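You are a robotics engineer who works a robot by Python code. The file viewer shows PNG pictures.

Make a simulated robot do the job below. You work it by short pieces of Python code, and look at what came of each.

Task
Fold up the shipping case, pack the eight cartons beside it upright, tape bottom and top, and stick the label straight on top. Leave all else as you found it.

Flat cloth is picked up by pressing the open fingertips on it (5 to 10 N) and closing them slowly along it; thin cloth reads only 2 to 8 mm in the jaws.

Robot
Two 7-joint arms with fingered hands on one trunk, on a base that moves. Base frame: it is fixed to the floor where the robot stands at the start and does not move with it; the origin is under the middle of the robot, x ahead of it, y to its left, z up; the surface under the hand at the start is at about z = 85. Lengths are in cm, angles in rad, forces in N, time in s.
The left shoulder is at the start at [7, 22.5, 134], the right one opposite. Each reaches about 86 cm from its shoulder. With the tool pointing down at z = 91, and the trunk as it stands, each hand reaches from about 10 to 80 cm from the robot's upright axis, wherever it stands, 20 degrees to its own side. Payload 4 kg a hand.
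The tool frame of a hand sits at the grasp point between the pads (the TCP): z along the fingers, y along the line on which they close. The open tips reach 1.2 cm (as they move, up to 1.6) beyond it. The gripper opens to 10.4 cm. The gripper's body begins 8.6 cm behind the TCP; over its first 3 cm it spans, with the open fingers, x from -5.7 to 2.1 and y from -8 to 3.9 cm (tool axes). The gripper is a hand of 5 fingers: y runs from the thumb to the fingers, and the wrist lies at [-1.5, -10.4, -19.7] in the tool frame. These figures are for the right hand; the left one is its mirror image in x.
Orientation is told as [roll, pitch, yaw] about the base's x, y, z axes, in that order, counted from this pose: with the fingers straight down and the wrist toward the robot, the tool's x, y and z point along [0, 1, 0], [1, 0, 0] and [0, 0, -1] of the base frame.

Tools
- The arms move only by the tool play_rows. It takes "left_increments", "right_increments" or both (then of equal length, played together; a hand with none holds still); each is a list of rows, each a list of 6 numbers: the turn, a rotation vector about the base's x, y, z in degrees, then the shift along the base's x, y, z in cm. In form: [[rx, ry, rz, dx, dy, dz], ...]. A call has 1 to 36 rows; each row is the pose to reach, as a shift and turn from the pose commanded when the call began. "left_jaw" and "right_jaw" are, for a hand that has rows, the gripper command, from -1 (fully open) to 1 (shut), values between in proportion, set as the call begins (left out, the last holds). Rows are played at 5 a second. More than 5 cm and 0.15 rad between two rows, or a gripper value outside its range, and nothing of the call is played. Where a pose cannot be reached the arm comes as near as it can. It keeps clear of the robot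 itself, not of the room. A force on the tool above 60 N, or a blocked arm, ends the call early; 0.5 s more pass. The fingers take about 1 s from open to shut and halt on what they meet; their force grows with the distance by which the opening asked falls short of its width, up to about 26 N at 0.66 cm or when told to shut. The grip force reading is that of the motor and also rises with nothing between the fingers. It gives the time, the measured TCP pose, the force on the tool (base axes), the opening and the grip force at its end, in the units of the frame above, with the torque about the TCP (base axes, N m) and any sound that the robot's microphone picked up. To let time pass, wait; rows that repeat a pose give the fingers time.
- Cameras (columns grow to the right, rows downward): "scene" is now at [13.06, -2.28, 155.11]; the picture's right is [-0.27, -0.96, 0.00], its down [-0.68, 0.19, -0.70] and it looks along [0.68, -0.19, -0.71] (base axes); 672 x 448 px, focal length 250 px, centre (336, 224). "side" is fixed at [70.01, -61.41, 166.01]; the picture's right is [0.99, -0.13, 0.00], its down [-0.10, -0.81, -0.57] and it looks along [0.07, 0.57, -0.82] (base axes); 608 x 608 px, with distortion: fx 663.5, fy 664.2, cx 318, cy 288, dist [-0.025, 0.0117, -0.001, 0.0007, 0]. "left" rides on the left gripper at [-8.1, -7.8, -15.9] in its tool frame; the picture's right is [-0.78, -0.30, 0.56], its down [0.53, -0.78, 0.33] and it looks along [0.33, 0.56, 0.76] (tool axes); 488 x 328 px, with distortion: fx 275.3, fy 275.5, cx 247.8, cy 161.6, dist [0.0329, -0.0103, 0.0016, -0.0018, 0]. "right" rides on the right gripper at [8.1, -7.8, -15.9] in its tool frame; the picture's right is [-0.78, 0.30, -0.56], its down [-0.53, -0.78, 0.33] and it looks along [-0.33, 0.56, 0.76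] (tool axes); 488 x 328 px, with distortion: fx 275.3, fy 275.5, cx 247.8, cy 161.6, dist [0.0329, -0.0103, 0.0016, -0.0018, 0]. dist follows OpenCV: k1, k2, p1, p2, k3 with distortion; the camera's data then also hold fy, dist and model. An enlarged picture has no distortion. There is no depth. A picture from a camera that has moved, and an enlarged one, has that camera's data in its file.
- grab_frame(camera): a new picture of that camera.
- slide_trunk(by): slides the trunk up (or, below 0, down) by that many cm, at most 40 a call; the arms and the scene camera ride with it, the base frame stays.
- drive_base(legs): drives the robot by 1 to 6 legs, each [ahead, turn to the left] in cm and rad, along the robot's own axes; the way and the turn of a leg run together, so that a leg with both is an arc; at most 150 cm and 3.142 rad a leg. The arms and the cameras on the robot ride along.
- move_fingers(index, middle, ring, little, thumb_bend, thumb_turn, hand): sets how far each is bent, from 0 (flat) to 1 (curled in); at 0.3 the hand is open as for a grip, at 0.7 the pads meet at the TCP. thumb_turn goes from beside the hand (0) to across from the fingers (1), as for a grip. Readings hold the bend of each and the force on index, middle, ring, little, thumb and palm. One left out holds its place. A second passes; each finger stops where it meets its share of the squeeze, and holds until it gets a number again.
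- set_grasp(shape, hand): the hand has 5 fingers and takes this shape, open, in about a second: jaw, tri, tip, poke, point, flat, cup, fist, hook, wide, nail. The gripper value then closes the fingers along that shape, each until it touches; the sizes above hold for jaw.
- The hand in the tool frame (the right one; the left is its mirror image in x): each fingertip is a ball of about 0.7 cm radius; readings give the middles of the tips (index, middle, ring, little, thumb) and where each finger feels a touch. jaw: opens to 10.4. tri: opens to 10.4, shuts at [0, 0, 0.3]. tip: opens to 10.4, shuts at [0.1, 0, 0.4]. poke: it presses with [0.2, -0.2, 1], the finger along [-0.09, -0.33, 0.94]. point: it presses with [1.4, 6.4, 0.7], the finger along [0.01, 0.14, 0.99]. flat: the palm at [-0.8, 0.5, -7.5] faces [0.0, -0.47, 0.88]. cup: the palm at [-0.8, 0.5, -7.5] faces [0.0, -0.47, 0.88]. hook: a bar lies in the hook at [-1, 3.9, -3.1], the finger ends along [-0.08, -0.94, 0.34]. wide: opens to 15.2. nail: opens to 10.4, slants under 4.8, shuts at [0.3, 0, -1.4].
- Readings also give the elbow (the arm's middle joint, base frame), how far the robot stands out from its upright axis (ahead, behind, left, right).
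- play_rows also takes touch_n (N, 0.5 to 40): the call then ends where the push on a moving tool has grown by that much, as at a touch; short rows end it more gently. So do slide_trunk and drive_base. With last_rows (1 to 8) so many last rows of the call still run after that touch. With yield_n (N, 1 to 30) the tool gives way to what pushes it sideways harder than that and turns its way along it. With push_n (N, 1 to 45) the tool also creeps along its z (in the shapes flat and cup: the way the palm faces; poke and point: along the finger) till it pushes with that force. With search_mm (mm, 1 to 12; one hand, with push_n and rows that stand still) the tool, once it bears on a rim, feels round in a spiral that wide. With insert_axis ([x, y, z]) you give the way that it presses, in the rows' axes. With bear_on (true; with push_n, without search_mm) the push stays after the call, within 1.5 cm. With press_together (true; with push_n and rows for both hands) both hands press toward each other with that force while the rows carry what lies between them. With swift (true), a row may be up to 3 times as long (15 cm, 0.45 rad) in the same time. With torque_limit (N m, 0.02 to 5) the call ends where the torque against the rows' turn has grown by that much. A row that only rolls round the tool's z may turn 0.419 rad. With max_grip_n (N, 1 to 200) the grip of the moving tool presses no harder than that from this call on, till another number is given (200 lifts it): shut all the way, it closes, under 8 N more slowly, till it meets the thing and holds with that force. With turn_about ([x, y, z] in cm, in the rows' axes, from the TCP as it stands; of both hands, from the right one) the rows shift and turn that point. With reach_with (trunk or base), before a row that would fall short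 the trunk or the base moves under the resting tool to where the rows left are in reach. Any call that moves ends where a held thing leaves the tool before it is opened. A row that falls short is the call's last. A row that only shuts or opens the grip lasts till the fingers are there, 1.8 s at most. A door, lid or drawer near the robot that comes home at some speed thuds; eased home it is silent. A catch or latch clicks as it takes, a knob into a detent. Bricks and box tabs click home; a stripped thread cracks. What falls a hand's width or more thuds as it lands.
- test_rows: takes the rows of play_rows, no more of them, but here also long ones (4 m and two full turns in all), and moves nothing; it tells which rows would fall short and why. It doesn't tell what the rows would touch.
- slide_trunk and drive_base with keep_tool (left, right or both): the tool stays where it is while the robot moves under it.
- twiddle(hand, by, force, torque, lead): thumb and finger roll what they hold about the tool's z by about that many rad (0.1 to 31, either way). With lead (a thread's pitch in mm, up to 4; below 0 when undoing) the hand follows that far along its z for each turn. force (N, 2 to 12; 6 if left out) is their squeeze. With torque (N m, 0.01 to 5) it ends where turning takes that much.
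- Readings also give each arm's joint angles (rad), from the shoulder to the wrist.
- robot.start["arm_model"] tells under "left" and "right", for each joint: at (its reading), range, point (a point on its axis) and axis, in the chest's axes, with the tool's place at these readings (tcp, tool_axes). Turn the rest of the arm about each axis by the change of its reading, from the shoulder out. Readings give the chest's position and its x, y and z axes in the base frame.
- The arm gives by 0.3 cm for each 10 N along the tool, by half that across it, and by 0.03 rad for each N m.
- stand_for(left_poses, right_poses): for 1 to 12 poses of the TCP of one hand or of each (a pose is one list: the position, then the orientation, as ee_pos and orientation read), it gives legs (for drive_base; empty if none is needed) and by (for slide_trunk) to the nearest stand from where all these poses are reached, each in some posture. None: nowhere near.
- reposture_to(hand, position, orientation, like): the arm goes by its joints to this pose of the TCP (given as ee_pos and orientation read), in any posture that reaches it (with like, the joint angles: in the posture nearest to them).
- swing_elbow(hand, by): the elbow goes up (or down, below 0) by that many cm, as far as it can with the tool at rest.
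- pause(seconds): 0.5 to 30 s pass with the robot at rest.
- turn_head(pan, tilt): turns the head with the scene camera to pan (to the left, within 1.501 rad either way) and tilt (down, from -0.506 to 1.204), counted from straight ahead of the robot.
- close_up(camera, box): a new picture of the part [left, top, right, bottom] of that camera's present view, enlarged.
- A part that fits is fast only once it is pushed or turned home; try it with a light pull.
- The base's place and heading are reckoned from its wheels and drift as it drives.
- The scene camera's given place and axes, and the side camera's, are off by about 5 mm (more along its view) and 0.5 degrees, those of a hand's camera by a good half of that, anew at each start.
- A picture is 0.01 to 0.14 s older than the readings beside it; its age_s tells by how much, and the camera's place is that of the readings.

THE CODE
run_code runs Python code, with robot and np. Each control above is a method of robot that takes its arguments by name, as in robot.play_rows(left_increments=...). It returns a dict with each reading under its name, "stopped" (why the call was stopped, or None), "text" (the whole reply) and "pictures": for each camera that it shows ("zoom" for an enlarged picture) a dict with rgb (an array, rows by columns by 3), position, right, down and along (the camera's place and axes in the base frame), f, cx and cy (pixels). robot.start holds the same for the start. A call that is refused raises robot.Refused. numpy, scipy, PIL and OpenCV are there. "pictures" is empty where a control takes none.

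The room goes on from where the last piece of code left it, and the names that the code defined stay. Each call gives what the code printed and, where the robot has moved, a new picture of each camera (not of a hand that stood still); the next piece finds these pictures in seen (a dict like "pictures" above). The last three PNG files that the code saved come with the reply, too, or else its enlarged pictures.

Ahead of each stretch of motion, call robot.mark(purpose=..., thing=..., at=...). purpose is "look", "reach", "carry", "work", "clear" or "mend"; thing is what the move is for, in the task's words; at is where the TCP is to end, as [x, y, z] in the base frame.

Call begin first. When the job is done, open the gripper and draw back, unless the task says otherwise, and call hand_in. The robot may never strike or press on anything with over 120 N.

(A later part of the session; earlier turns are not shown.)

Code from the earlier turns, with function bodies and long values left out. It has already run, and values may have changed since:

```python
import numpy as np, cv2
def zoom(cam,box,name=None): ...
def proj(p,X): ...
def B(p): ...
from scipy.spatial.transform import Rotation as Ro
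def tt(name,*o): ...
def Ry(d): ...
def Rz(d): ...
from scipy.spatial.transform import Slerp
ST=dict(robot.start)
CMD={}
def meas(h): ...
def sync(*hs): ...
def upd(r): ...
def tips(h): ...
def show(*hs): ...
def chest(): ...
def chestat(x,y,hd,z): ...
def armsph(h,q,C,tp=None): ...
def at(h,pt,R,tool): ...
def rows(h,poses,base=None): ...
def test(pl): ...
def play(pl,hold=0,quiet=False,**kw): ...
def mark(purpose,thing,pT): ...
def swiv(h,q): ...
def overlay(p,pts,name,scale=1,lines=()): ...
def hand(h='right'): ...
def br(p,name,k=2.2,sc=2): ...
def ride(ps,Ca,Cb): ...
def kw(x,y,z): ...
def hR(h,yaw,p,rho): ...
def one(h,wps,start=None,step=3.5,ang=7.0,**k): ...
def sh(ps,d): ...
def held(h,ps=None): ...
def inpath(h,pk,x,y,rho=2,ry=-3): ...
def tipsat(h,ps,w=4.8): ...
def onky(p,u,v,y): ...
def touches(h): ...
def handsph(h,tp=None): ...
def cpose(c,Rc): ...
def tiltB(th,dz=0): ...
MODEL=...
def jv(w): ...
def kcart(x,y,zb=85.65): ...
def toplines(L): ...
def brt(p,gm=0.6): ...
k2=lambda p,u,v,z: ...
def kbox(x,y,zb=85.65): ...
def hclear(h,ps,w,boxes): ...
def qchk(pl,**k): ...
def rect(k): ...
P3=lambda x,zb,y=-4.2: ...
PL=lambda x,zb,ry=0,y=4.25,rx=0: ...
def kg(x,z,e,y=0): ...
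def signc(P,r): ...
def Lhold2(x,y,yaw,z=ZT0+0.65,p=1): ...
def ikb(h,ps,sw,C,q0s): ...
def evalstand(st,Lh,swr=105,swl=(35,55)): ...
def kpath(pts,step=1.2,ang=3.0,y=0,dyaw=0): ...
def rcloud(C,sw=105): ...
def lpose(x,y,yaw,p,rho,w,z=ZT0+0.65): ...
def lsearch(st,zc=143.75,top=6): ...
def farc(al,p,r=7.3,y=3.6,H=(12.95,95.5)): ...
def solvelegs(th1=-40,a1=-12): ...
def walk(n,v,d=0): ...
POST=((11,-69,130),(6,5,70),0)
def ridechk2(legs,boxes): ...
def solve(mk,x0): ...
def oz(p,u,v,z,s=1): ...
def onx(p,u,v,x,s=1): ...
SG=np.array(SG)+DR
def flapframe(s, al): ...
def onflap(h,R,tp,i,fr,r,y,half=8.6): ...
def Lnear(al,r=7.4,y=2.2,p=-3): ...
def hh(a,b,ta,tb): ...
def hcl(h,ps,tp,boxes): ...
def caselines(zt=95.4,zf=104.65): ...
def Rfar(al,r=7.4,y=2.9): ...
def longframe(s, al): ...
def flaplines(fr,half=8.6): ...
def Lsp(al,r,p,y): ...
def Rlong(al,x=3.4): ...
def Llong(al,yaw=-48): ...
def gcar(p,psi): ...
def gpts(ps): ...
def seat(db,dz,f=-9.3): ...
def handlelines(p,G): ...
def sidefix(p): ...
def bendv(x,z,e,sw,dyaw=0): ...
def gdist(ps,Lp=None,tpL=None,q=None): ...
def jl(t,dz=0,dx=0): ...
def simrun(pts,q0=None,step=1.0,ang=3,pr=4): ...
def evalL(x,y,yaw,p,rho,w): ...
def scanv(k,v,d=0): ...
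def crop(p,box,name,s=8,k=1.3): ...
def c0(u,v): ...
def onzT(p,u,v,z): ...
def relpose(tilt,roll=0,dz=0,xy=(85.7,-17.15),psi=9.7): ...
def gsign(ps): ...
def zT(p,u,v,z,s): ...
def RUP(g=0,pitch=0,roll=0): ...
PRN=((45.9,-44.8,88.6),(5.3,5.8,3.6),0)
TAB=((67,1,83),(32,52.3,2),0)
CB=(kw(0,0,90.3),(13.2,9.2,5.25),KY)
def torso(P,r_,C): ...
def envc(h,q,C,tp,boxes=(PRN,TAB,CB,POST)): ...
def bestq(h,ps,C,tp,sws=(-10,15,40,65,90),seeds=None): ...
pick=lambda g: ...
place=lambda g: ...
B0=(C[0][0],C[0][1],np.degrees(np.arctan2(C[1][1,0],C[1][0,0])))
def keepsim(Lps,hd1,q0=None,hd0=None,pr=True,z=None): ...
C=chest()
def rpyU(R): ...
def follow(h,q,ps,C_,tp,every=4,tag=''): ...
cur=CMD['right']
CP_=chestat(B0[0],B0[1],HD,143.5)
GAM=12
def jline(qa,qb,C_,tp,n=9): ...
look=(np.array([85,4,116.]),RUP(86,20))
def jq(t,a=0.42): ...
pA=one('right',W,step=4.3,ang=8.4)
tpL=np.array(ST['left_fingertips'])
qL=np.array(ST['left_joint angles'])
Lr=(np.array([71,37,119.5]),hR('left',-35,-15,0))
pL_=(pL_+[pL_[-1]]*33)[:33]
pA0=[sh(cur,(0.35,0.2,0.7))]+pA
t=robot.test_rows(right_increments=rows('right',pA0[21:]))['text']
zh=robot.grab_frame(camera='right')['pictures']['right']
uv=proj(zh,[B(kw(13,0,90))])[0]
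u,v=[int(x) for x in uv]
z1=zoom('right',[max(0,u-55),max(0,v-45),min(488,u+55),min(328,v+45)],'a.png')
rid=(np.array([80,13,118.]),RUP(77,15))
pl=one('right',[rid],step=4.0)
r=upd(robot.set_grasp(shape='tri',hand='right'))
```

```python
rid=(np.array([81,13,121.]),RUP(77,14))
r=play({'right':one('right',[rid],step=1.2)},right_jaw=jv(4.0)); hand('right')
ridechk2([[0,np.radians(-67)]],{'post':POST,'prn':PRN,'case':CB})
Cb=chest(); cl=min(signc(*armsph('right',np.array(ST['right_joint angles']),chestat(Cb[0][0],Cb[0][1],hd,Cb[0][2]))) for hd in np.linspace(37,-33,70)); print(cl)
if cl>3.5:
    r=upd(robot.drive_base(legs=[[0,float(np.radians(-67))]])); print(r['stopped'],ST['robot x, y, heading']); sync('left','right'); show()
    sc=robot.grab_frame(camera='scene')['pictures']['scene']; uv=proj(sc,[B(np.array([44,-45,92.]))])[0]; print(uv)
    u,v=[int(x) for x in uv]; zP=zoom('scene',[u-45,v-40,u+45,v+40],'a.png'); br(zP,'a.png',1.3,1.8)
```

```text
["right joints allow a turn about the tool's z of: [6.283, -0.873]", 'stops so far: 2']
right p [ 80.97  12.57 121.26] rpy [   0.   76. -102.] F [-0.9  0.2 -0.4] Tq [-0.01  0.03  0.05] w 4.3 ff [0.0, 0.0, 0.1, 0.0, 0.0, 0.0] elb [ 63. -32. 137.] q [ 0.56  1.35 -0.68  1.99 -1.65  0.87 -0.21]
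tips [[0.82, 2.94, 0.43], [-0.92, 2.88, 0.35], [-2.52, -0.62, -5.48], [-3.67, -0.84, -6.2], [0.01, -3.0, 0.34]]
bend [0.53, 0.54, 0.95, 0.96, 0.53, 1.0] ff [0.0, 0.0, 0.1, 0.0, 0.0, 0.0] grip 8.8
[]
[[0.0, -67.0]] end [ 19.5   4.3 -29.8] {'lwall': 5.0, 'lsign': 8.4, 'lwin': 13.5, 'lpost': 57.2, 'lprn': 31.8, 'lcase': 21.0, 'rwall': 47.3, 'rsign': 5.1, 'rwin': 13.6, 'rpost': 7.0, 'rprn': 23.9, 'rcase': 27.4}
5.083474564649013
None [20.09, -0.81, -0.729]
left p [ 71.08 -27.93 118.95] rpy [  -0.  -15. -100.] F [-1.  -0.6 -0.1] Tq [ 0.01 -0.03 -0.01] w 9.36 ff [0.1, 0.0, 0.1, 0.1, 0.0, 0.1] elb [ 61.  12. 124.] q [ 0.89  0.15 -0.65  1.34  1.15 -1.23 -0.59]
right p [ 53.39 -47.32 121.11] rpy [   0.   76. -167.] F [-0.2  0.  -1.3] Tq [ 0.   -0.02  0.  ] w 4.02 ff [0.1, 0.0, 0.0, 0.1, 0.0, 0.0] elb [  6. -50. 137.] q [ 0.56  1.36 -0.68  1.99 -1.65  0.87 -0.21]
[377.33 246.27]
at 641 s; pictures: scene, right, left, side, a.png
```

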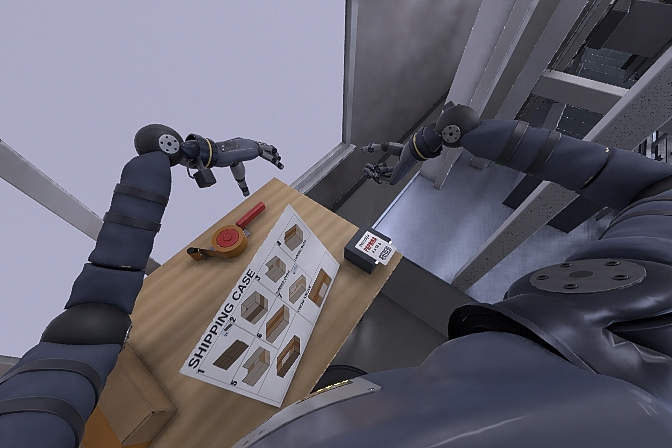

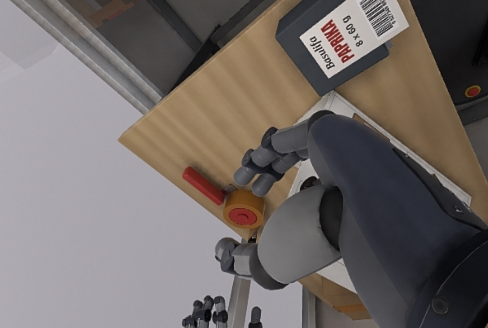

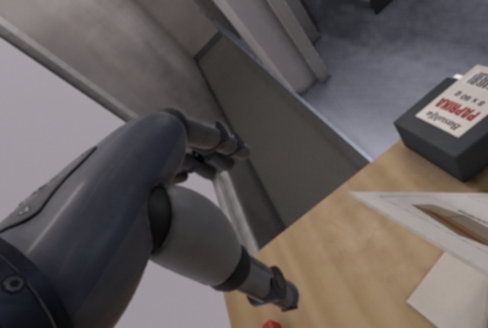

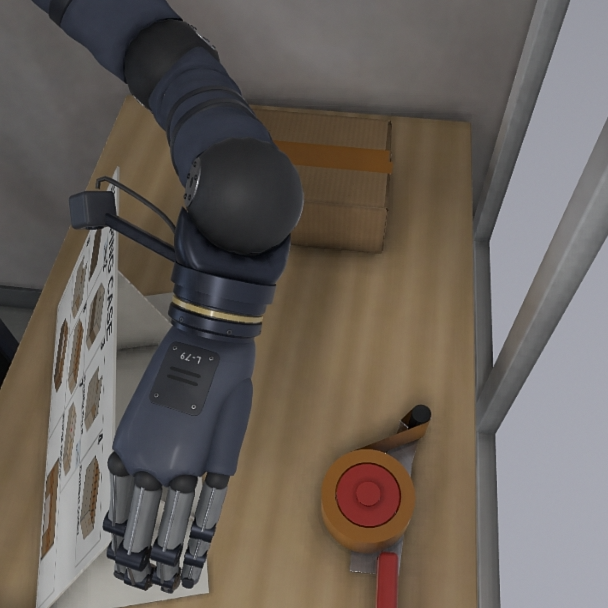

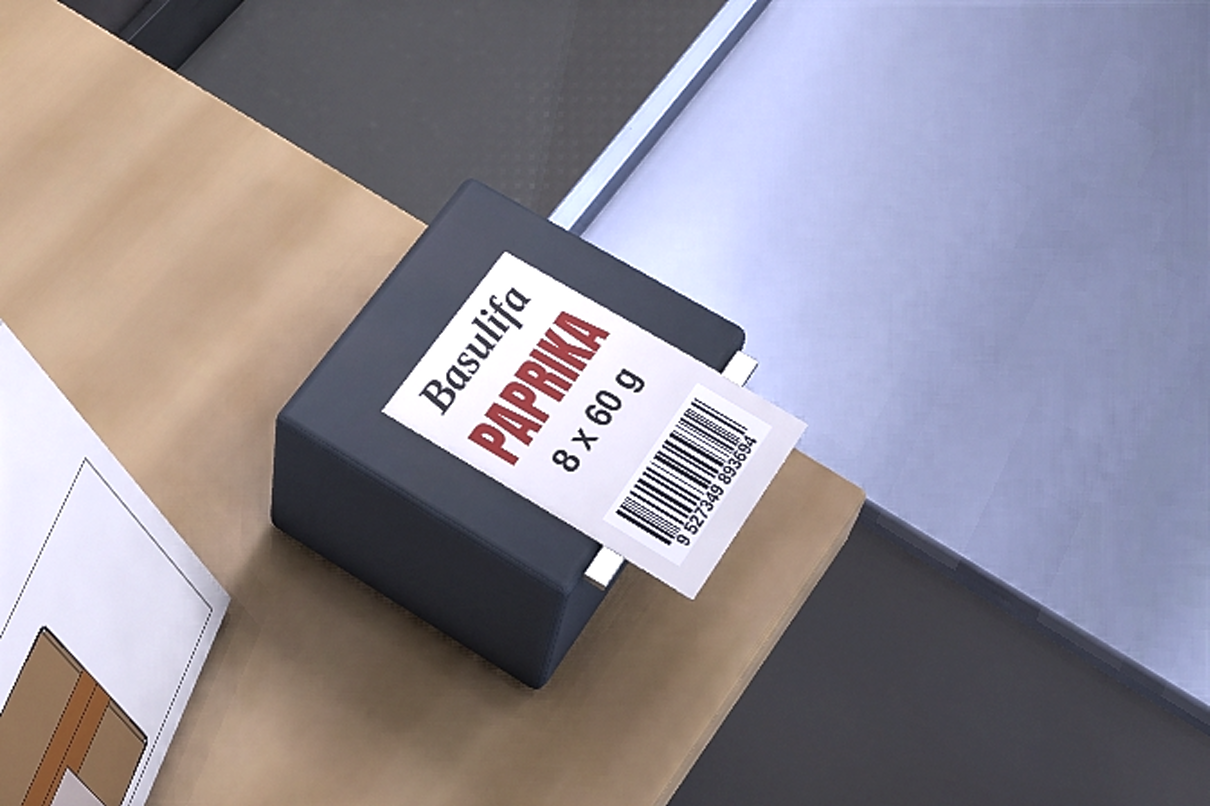

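```python
zR=zoom('right',[270,0,420,101],'b.png'); br(zR,'b.png',1.4,2.4)
zL=zoom('left',[385,55,488,190],'c.png'); br(zL,'c.png',1.6,2.0); print(zR['rgb'].shape,zL['rgb'].shape)
```

```text
(327, 488, 3) (327, 488, 3)
at 641 s; pictures: b.png, c.png
```

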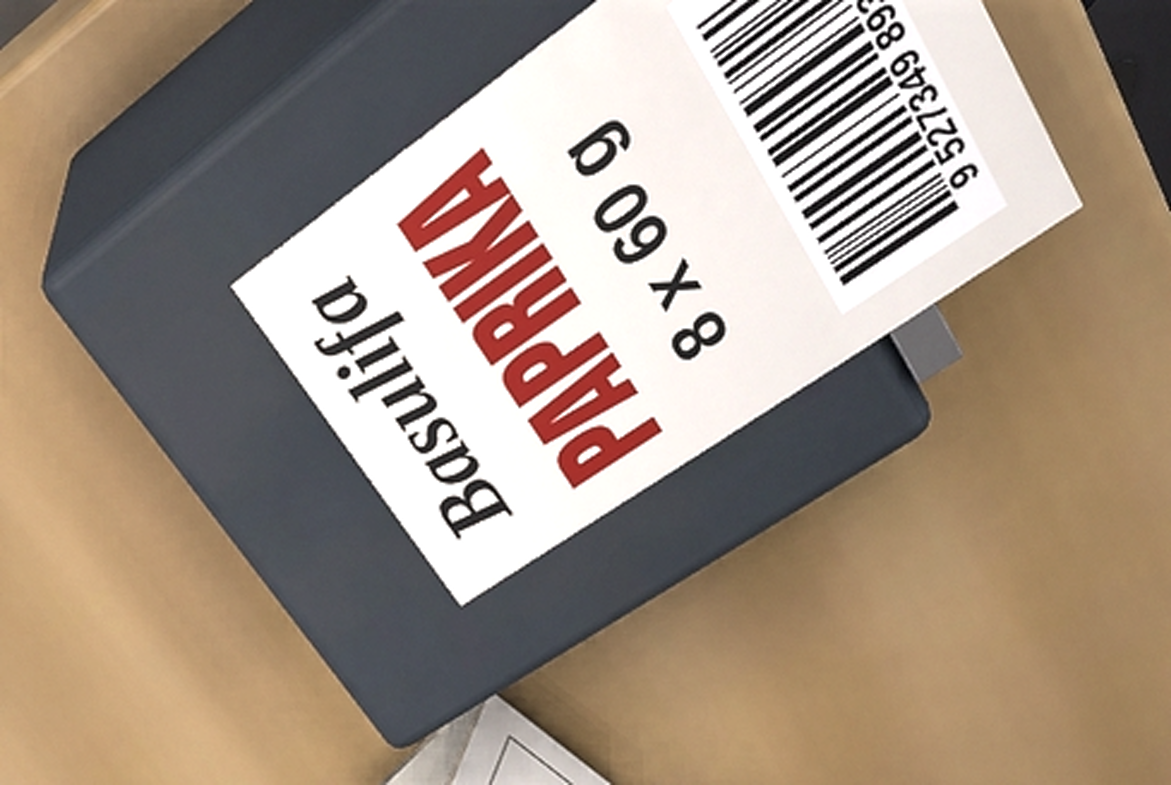

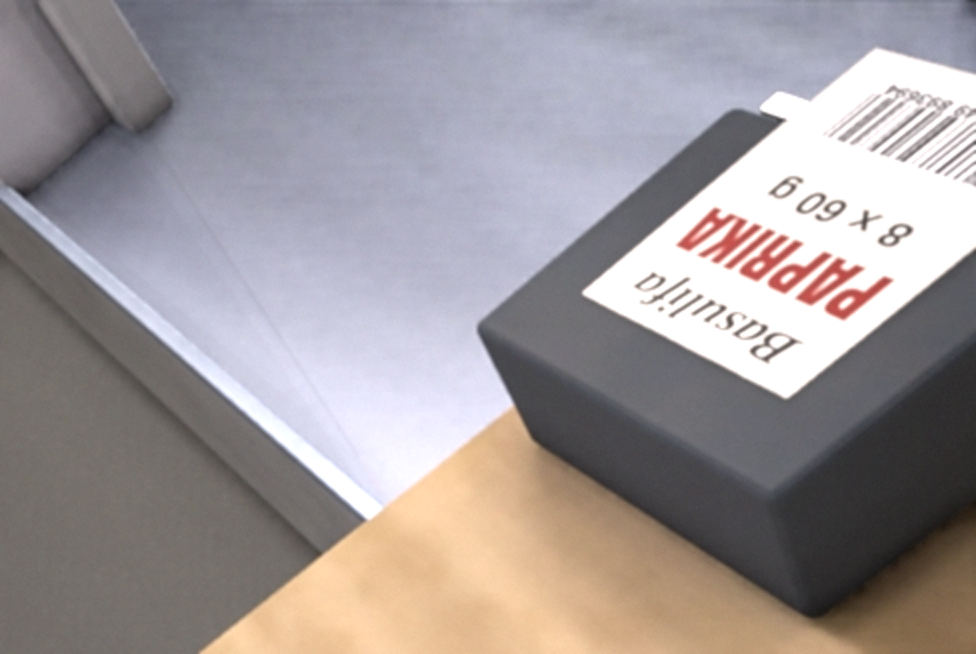

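```python
def S(p,u,v,s): return (p,(u+.5)/s-.5,(v+.5)/s-.5)
obs={'FR':[S(zP,505,251,1.8),S(zR,231,287,2.4),S(zL,583,292,2)],'FL':[S(zP,382,412,1.8),S(zR,461,605,2.4),S(zL,787,399,2)],'NL':[S(zP,694,599,1.8),S(zR,1083,205,2.4)],'NR':[S(zP,807,424,1.8),S(zL,876,47,2)]}
for k,o in obs.items(): tt(k,*o)
print('hands only'); tt('FR',*obs['FR'][1:]); tt('FL',*obs['FL'][1:])
tt('bar L near',S(zP,604,585,1.8),S(zR,963,355,2.4)); tt('bar L far',S(zP,584,575,1.8),S(zR,922,381,2.4))
for z in (92,92.5,93):
    L_=np.array([onzT(*obs[k][0],z) for k in ('FR','FL','NL','NR')]); R_=np.array([onzT(*obs[k][1],z) for k in ('FR','FL','NL')])
    print(z,'scene',L_[:,:2].round(2).tolist(),np.linalg.norm(L_-np.roll(L_,1,0),axis=1).round(2),'right',R_[:,:2].round(2).tolist(),np.linalg.norm(np.diff(R_,axis=0),axis=1).round(2))
print('table corner',onzT(*S(zP,865,492,1.8),85).round(1),'sign corner',onzT(*S(zP,230,598,1.8),85.3).round(1),SG[2], 'printer foot',onzT(*S(zP,540,690,1.8),85).round(1),onzT(*S(zL,815,617,2),85).round(1))
```

```text
FR [ 49.56 -47.17  93.15] [0.19, 0.21, 0.37]
FL [ 49.18 -39.66  93.  ] [0.19, 0.21, 0.35]
NL [ 38.04 -40.39  92.84] [0.0, 0.0]
NR [ 38.32 -47.27  93.63] [0.14, 0.14]
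hands only
FR [ 49.46 -47.18  93.  ] [0.28, 0.28]
FL [ 49.08 -39.65  92.85] [0.26, 0.26]
bar L near [ 40.42 -39.1   92.81] [0.05, 0.05]
bar L far [ 41.11 -39.03  92.75] [0.04, 0.04]
92 scene [[50.09, -47.98], [49.67, -40.25], [38.15, -40.83], [38.58, -48.45]] [11.52  7.74 11.54  7.64] right [[49.9, -47.03], [49.46, -39.39], [37.96, -40.01]] [ 7.65 11.51]
92.5 scene [[49.94, -47.67], [49.53, -39.99], [38.09, -40.57], [38.51, -48.14]] [11.44  7.69 11.46  7.59] right [[49.8, -47.17], [49.37, -39.62], [38.02, -40.23]] [ 7.56 11.37]
93 scene [[49.79, -47.36], [49.38, -39.73], [38.02, -40.31], [38.44, -47.83]] [11.36  7.63 11.37  7.53] right [[49.71, -47.31], [49.28, -39.85], [38.07, -40.46]] [ 7.47 11.23]
table corner [ 36.6 -51.7  85. ] sign corner [ 51.4 -34.6  85.3] [ 50.39 -34.25  85.3 ] printer foot [ 41.3 -38.4  85. ] [ 51.1 -37.6  85. ]
at 641 s; pictures: none, as the robot has not moved
```

```python
C=chest(); LY=3.05; LE=np.array([38.25,-44.12,92.9]); ul=Rz(LY)@[1,0,0]
PRN=((46.6,-43.8,88.9),(5.3,5.9,3.9),3)
Rp=RUP(LY+GAM); pk=at('right',LE+1.3*ul,Rp,(0,0,0.35)); print(pk[0])
pp_=(pk[0]-4.2*ul,Rp)
W=[(np.array([42,-46.5,110.]),RUP(14,12)),(np.array([34.3,-45,99.]),RUP(15,4)),pp_]
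pl=one('right',W,step=3.8); tpn=np.array(ST['right_fingertips']); qn=np.array(ST['right_joint angles'])
q=follow('right',qn.copy(),pl+[pk],C,tpn,every=2)
print([hcl('right',p_,tpn,[PRN,TAB,((43.9,-43.8,92.9),(5.65,3.75,0.05),3)]) for p_ in pl[-5:]+[pk]])
test({'right':pl+[pk]})
mark('reach','label',pk[0])
r=play({'right':pl},hold=1)
zh=robot.grab_frame(camera='right')['pictures']['right']
LC=lambda e,yaw,pitch=0:[[e+Rz(yaw)@Ry(pitch)@np.array([a,b_,0]) for a,b_ in((0,-3.75),(11.3,-3.75),(11.3,3.75),(0,3.75),(0,-3.75))]]
overlay(brt(zh),[pk[0]+pk[1]@[0,0,0.35]],'a.png',2.2,LC(LE,LY))
zP=zoom('scene',[335,210,435,310],'b.png'); overlay(zP,list(tips('right')[[0,1,4]]),'b.png',1.6,LC(LE,LY))
```

```text
[ 39.21 -44.14  92.9 ]
   0 [ 52. -47. 120.] yaw 13 pitch 14 ydown 0.97 [ 0.5   1.41 -0.69  2.01 -1.63  0.79 -0.23] sw 89 cl 8.9(6) elb [  5. -50. 138.]
   2 [ 47. -47. 115.] yaw 13 pitch 13 ydown 0.98 [ 0.31  1.58 -0.79  2.05 -1.53  0.47 -0.38] sw 106 cl 10.0(6) elb [  2. -49. 143.]
   4 [ 42. -46. 110.] yaw 14 pitch 12 ydown 0.98 [ 0.2   1.64 -0.94  2.03 -1.28  0.22 -0.73] sw 120 cl 10.4(6) elb [  1. -49. 144.]
   6 [ 37. -46. 104.] yaw 15 pitch 8 ydown 0.99 [ 0.66  1.6  -1.66  1.92  0.32  0.18 -2.48] sw 134 cl 10.7(6) elb [  1. -48. 143.]
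   8 [ 34. -45.  98.] yaw 15 pitch 3 ydown 1.00 [ 0.25  1.45 -1.42  1.72  0.73  0.39 -2.98] sw 144 cl 10.4(6) elb [  2. -48. 138.]
   10 [ 35. -44.  93.] yaw 15 pitch -0 ydown 1.00 [-0.06  1.24 -1.06  1.5   0.46  0.46 -2.83] sw 136 cl 12.2(6) elb [  2. -46. 131.]
   11 [ 39. -44.  93.] yaw 15 pitch -0 ydown 1.00 [-0.    1.18 -1.01  1.49  0.28  0.36 -2.65] sw 125 cl 12.5(6) elb [  3. -46. 129.]
 n 12 margin 0.02 clear 8.9 err 0.0 xmax 53.6
[[(8.78, 15), (14.16, 14), (7.09, 15)], [(7.9, 9), (11.51, 17), (5.56, 15)], [(6.5, 9), (8.38, 15), (3.75, 9)], [(5.54, 9), (4.82, 15), (2.58, 9)], [(5.04, 9), (2.89, 15), (3.02, 9)], [(0.84, 9), (1.87, 16), (1.86, 9)]]
TEST: every row is in reach
["right joints allow a turn about the tool's z of: [1.571, 0.0]", 'stops so far: 2']
right p [ 35.22 -44.57  92.78] rpy [ 81.  90. -84.] F [-0.   0.6  0. ] Tq [0.05 0.02 0.04] w 4.02 ff [0.0, 0.0, 0.0, 0.0, 0.1, 0.0] elb [  4. -47. 132.] q [ 0.27  1.26 -1.48  1.49  0.74  0.52 -3.01]
at 644 s; pictures: scene, right, side, a.png, b.png
```

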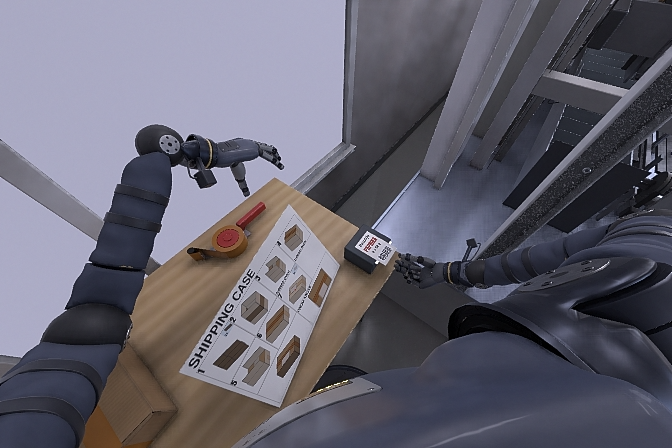

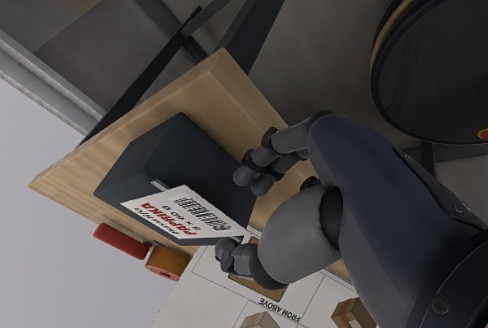

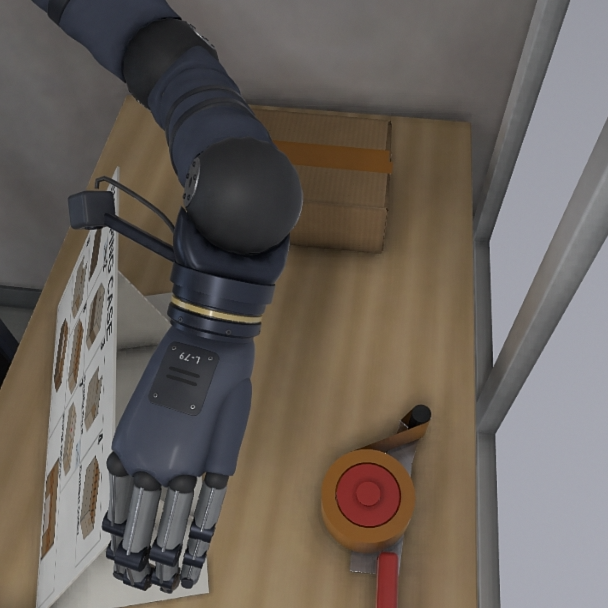

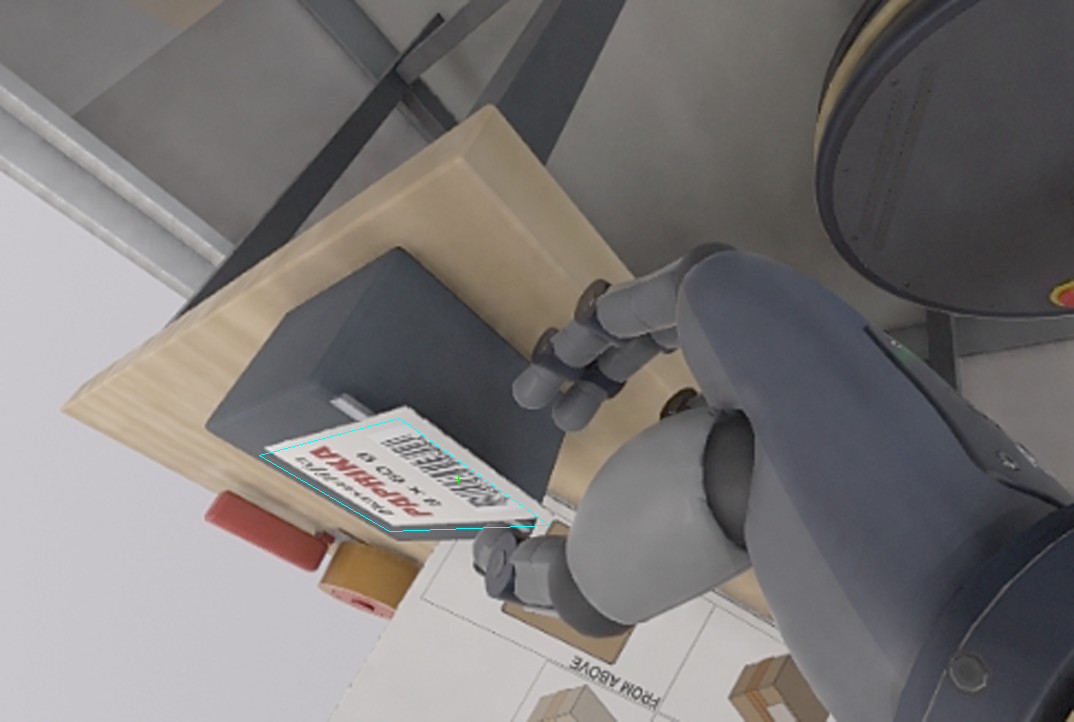

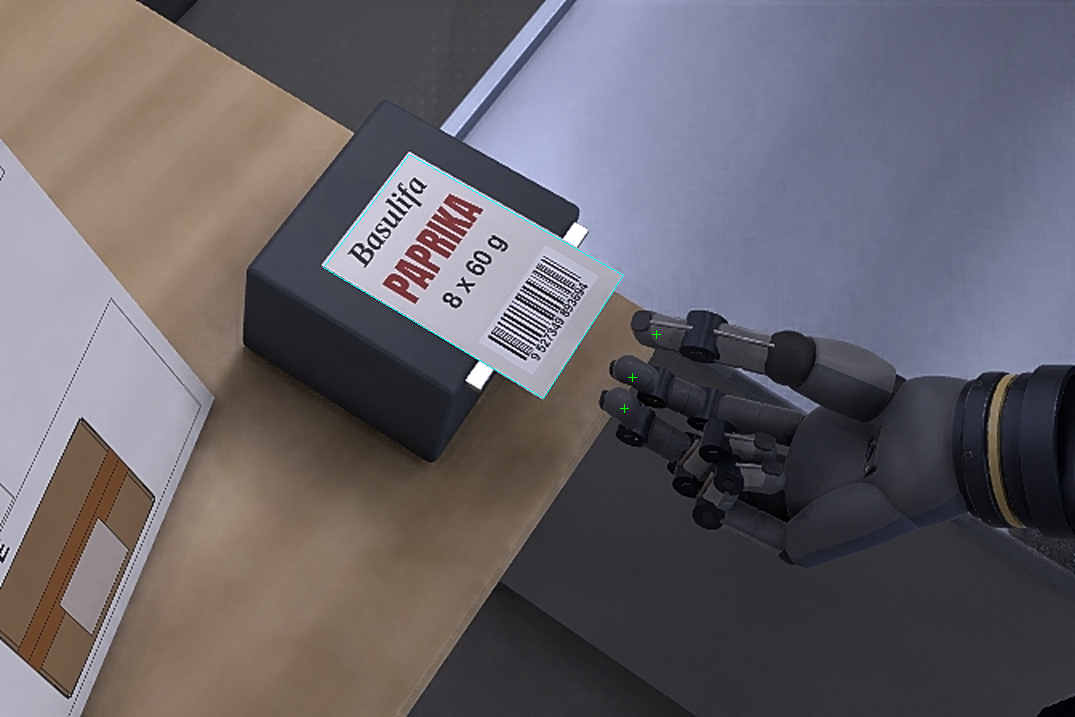

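```python
zR=zoom('right',[110,160,270,268],'a.png'); br(zR,'a.png',1.3,2.4); print(zR['rgb'].shape)
print(swiv('right',ST['right_joint angles']))
```

```text
(327, 488, 3)
144.55079700219738
at 644 s; pictures: a.png
```

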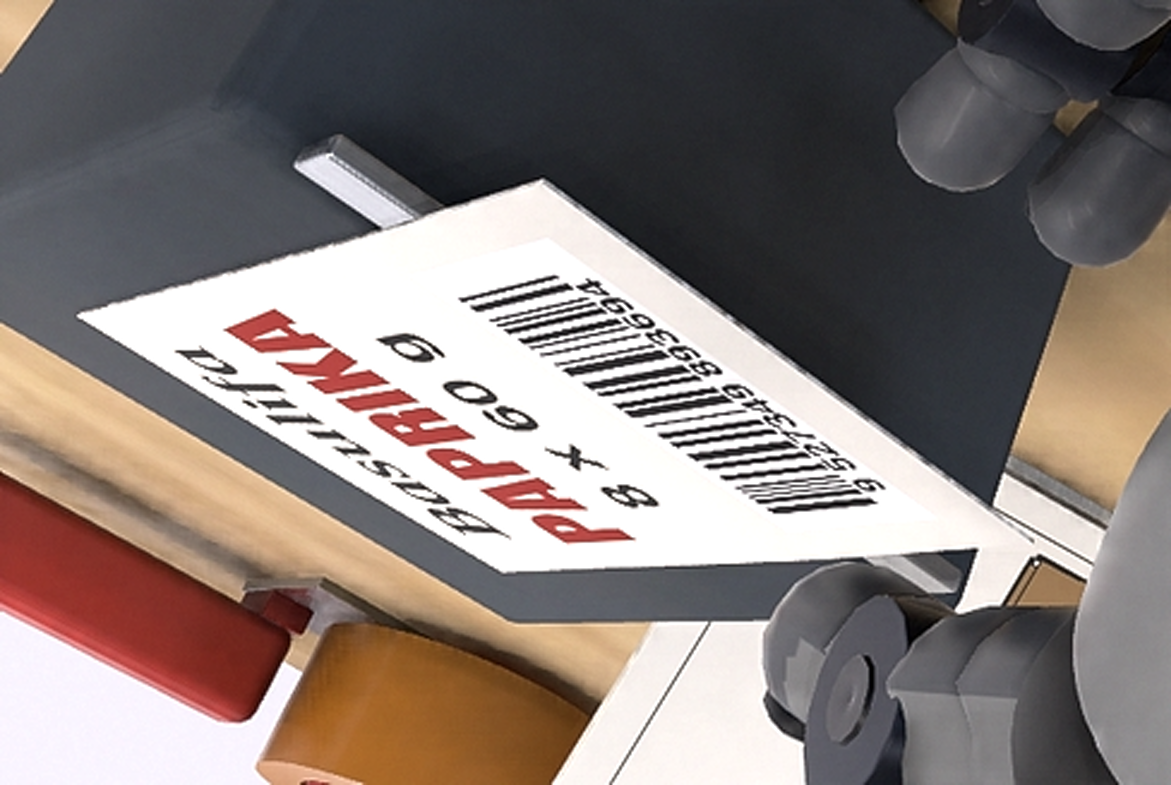

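```python
o2={'FR':S(zR,78,315,2.4),'FL':S(zR,503,572,2.4),'NL':S(zR,1035,544,2.4),'NR':S(zR,541,182,2.4)}
X={}
for k in o2:
    X[k]=tt(k+' scene+right',obs[k][0],o2[k])
    if k!='NR': tt('   right+right',obs[k][1],o2[k])
print(np.linalg.norm(X['FR']-X['FL']),np.linalg.norm(X['FL']-X['NL']),np.linalg.norm(X['NL']-X['NR']),np.linalg.norm(X['NR']-X['FR']))
tt('bar R near',S(zP,590,231,1.6),S(zR,329,151,2.4))
p_,R_=meas('right'); print(tips('right').round(2)[[0,1,4]], (proj(zR,[B(t) for t in tips('right')[[0,1,4]]])*2.4).round(0))
```

```text
FR scene+right [ 49.79 -47.37  92.63] [0.2, 0.2]
   right+right [ 49.81 -47.18  92.49] [0.02, 0.02]
FL scene+right [ 49.38 -39.79  92.61] [0.15, 0.15]
   right+right [ 49.37 -39.64  92.52] [0.01, 0.01]
NL scene+right [ 37.97 -40.43  92.59] [0.12, 0.12]
   right+right [ 38.01 -40.22  92.47] [0.0, 0.0]
NR scene+right [ 38.42 -47.96  92.58] [0.13, 0.13]
7.59483282062688 11.426991247777307 7.547727119137076 11.391260932344336
bar R near [ 40.8  -49.02  92.55] [0.13, 0.13]
[[ 35.79 -45.2   90.15]
 [ 35.31 -43.68  90.07]
 [ 35.51 -44.55  95.57]] [[ 973.  106.]
 [1098.  176.]
 [ 855.  636.]]
at 644 s; pictures: none, as the robot has not moved
```

```python
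LE=np.array([38.22,-44.05,92.5]); LY=3.0; ul=Rz(LY)@[1,0,0]
Rp=RUP(LY+GAM); pk=at('right',LE+1.3*ul,Rp,(0,0,0.35))
pl=one('right',[pk],step=1.3); test({'right':pl})
r=play({'right':pl},hold=1)
err=meas('right')[0]-pk[0]; print('err',err.round(2))
zh=robot.grab_frame(camera='right')['pictures']['right']
LC=lambda e,yaw,pitch=0:[[e+Rz(yaw)@Ry(pitch)@np.array([a,b_,0]) for a,b_ in((0,-3.77),(11.4,-3.77),(11.4,3.77),(0,3.77),(0,-3.77))]]
p_,R_=meas('right')
overlay(brt(zh),[p_+R_@[0,0,0.35]],'a.png',2.2,LC(LE,LY))
if not r['stopped'] and np.abs(err).max()<0.3 and np.abs(np.array(ST['right_contact_force'])).max()<2.5:
    r=play({'right':[pk]*4},right_jaw=1,max_grip_n=14); hand('right')
zR=zoom('right',[130,130,330,265],'c.png'); br(zR,'c.png',1.3,2.2)
zP=zoom('scene',[345,215,425,295],'b.png'); overlay(zP,list(tips('right')[[0,1,4]]),'b.png',1.6,LC(LE,LY))
```

```text
TEST: every row is in reach
["right joints allow a turn about the tool's z of: [1.396, 0.0]", 'stops so far: 2']
right p [ 39.15 -44.17  92.52] rpy [  41.   90. -124.] F [-0.6  0.4 -0.4] Tq [-0.03 -0.02  0.01] w 4.02 ff [0.0, 0.1, 0.1, 0.1, 0.1, 0.0] elb [  5. -47. 130.] q [ 0.21  1.2  -1.3   1.48  0.55  0.4  -2.85]
err [-0.03 -0.1   0.02]
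["right joints allow a turn about the tool's z of: [1.396, 0.0]", 'stops so far: 2']
right p [ 39.12 -44.14  92.52] rpy [   7.   90. -158.] F [0.1 1.3 1. ] Tq [0.02 0.03 0.02] w 0.0 ff [10.7, 4.7, 0.1, 0.0, 12.9, 0.0] elb [  5. -47. 130.] q [ 0.21  1.2  -1.3   1.48  0.56  0.4  -2.85]
tips [[1.03, 0.3, 0.43], [-0.88, 0.48, 0.38], [-2.48, -0.75, -6.22], [-3.56, -0.74, -6.6], [-0.02, -0.66, 0.38]]
bend [0.7, 0.71, 0.99, 1.0, 0.7, 1.0] ff [10.7, 4.7, 0.1, 0.0, 12.9, 0.0] grip 14.7
['right_touch: [[1.03, 0.0, 0.47], [-0.94, 0.04, 0.25], -, -, [-0.04, -0.09, 0.31]]']
at 648 s; pictures: scene, right, side, a.png, c.png, b.png
```

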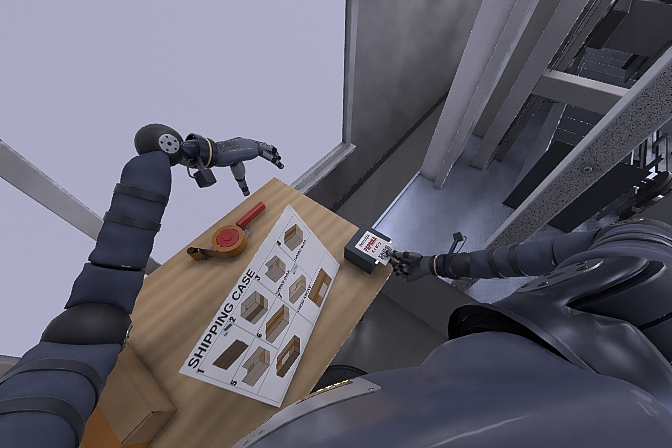

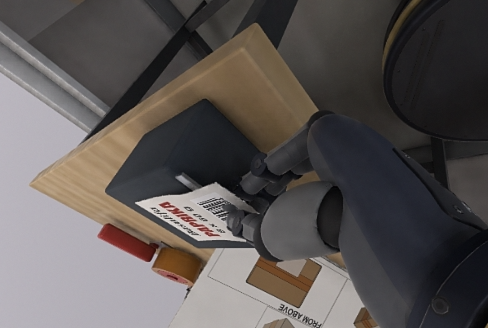

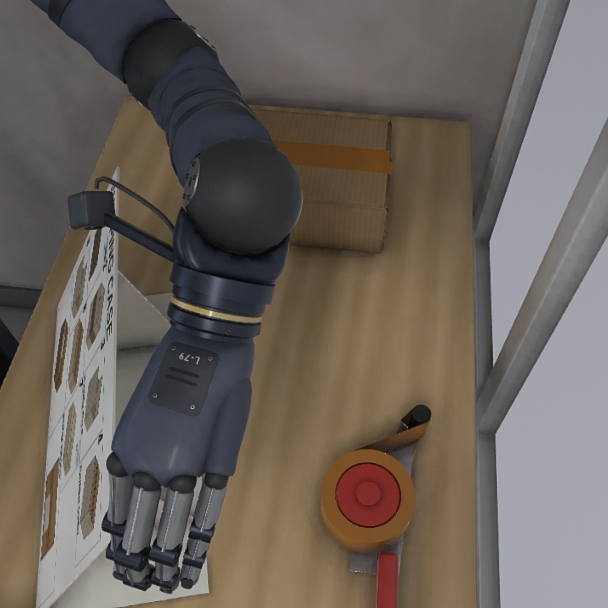

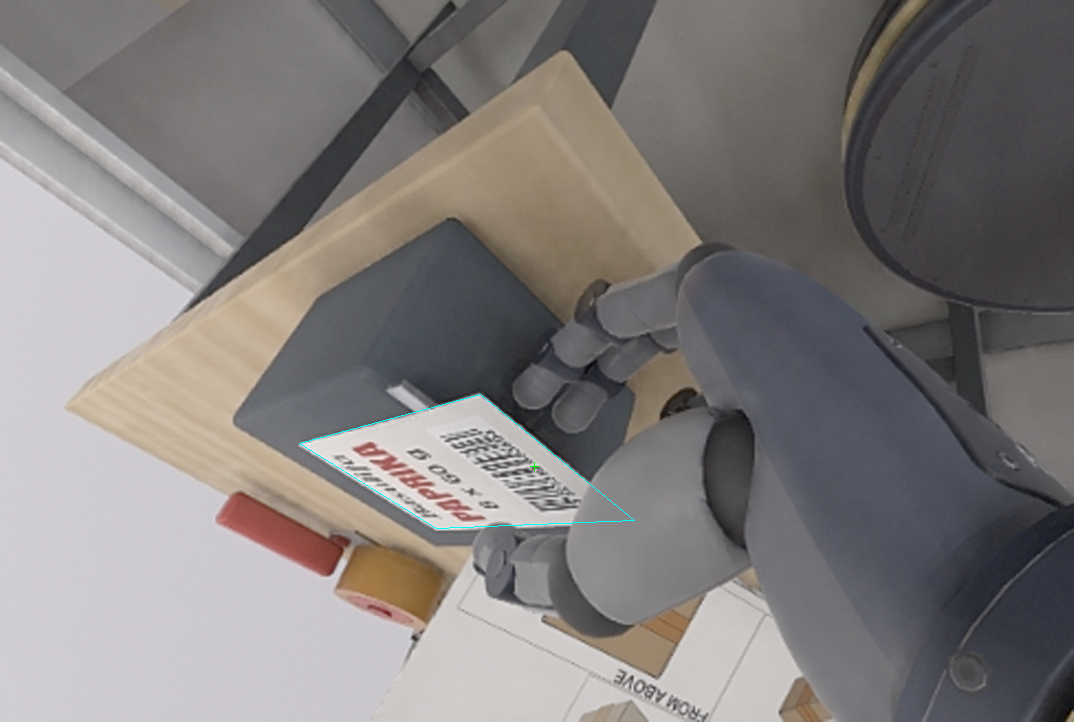

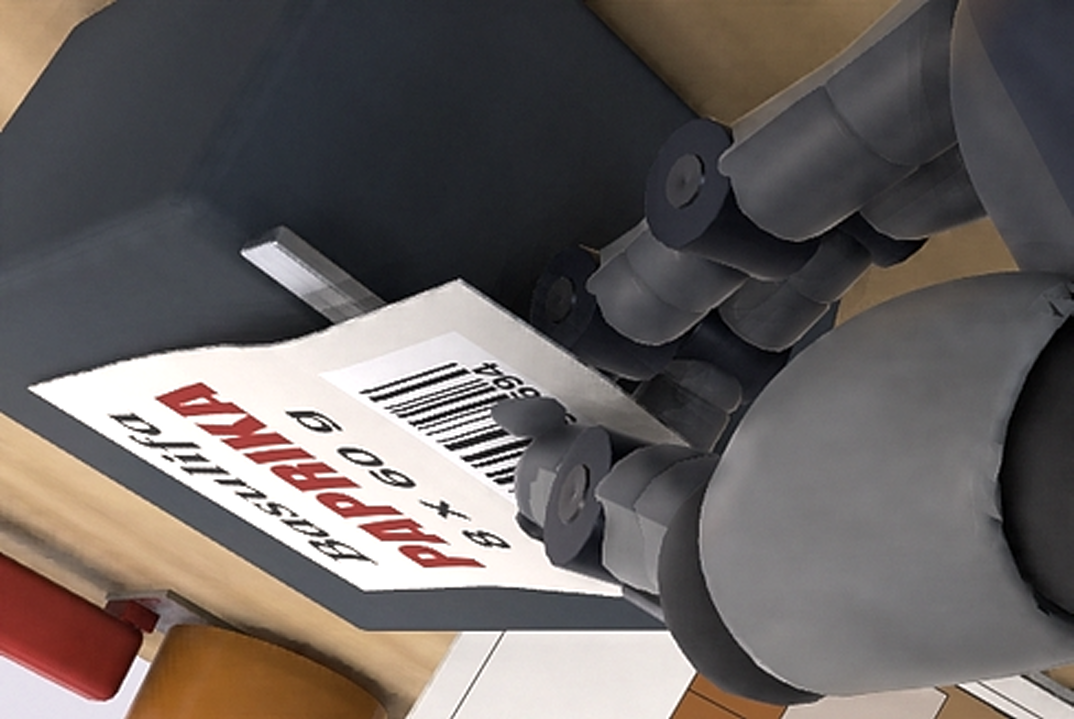

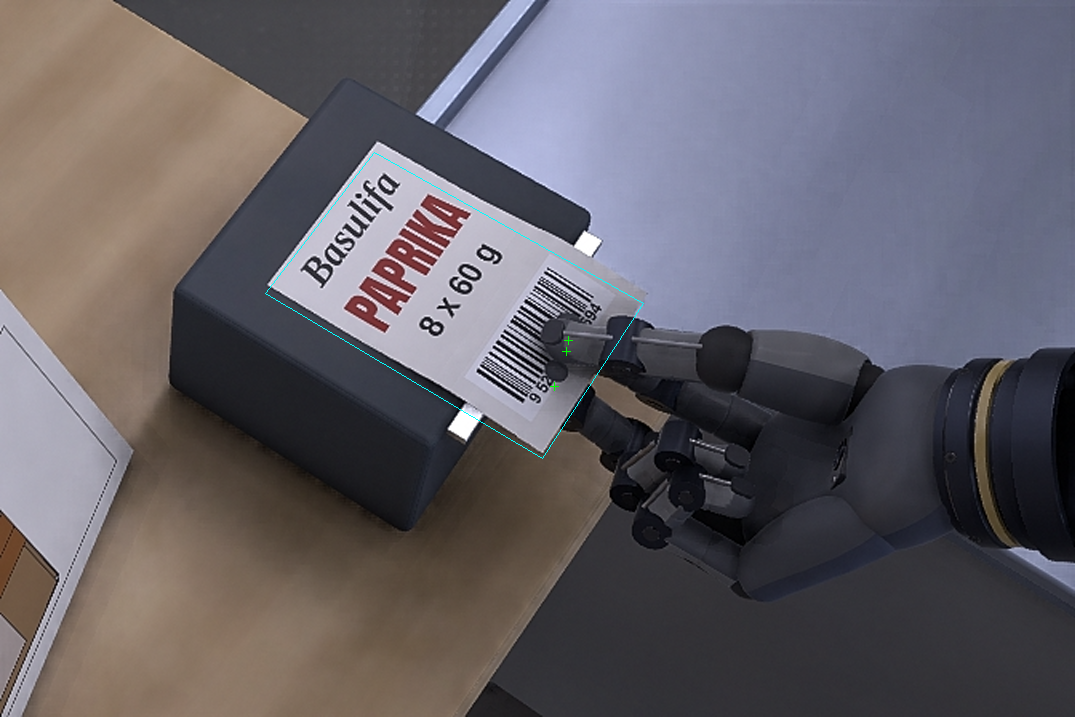

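```python
W=[(pk[0]-0.8*ul+[0,0,1.2],Rp),(pk[0]-1.3*ul+[0,0,4.5],RUP(14,2))]
pl=one('right',W,step=0.8); test({'right':pl})
mark('work','label',W[-1][0])
r=play({'right':pl},hold=1,touch_n=6); hand('right')
zR=zoom('right',[110,100,330,250],'c.png'); br(zR,'c.png',1.3,2.2)
zP=zoom('scene',[345,210,430,295],'b.png'); br(zP,'b.png',1.3,1.6)
```

```text
TEST: every row is in reach
STOPPED: stopped in row 2 (right hand): the force on the tool changed by as much as was asked; the commanded pose now lies on the row's line, as far along as the tool got
["right joints allow a turn about the tool's z of: [1.571, 0.0]", 'stops so far: 2', "stopped in row 2 (right hand): the force on the tool changed by as much as was asked; the commanded pose now lies on the row's line, as far along as the tool got"]
right p [ 39.03 -44.3   92.73] rpy [-21.  90. 175.] F [ 0.2  0.6 -0.1] Tq [ 0.02 -0.   -0.03] w 0.0 ff [8.0, 6.1, 0.0, 0.0, 14.3, 0.1] elb [  4. -47. 130.] q [ 0.2   1.21 -1.3   1.49  0.55  0.4  -2.85]
tips [[0.91, 0.21, 0.41], [-0.76, 0.45, 0.35], [-2.49, -0.43, -6.57], [-3.73, -0.52, -7.04], [-0.02, -0.66, 0.38]]
bend [0.7, 0.71, 1.0, 1.0, 0.7, 1.0] ff [8.0, 6.1, 0.0, 0.0, 14.3, 0.1] grip 13.8
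['right_touch: [[0.86, -0.29, 0.4], [-0.75, 0.06, 0.12], -, -, [-0.09, -0.08, 0.21]]']
at 649 s; pictures: scene, right, side, c.png, b.png
```

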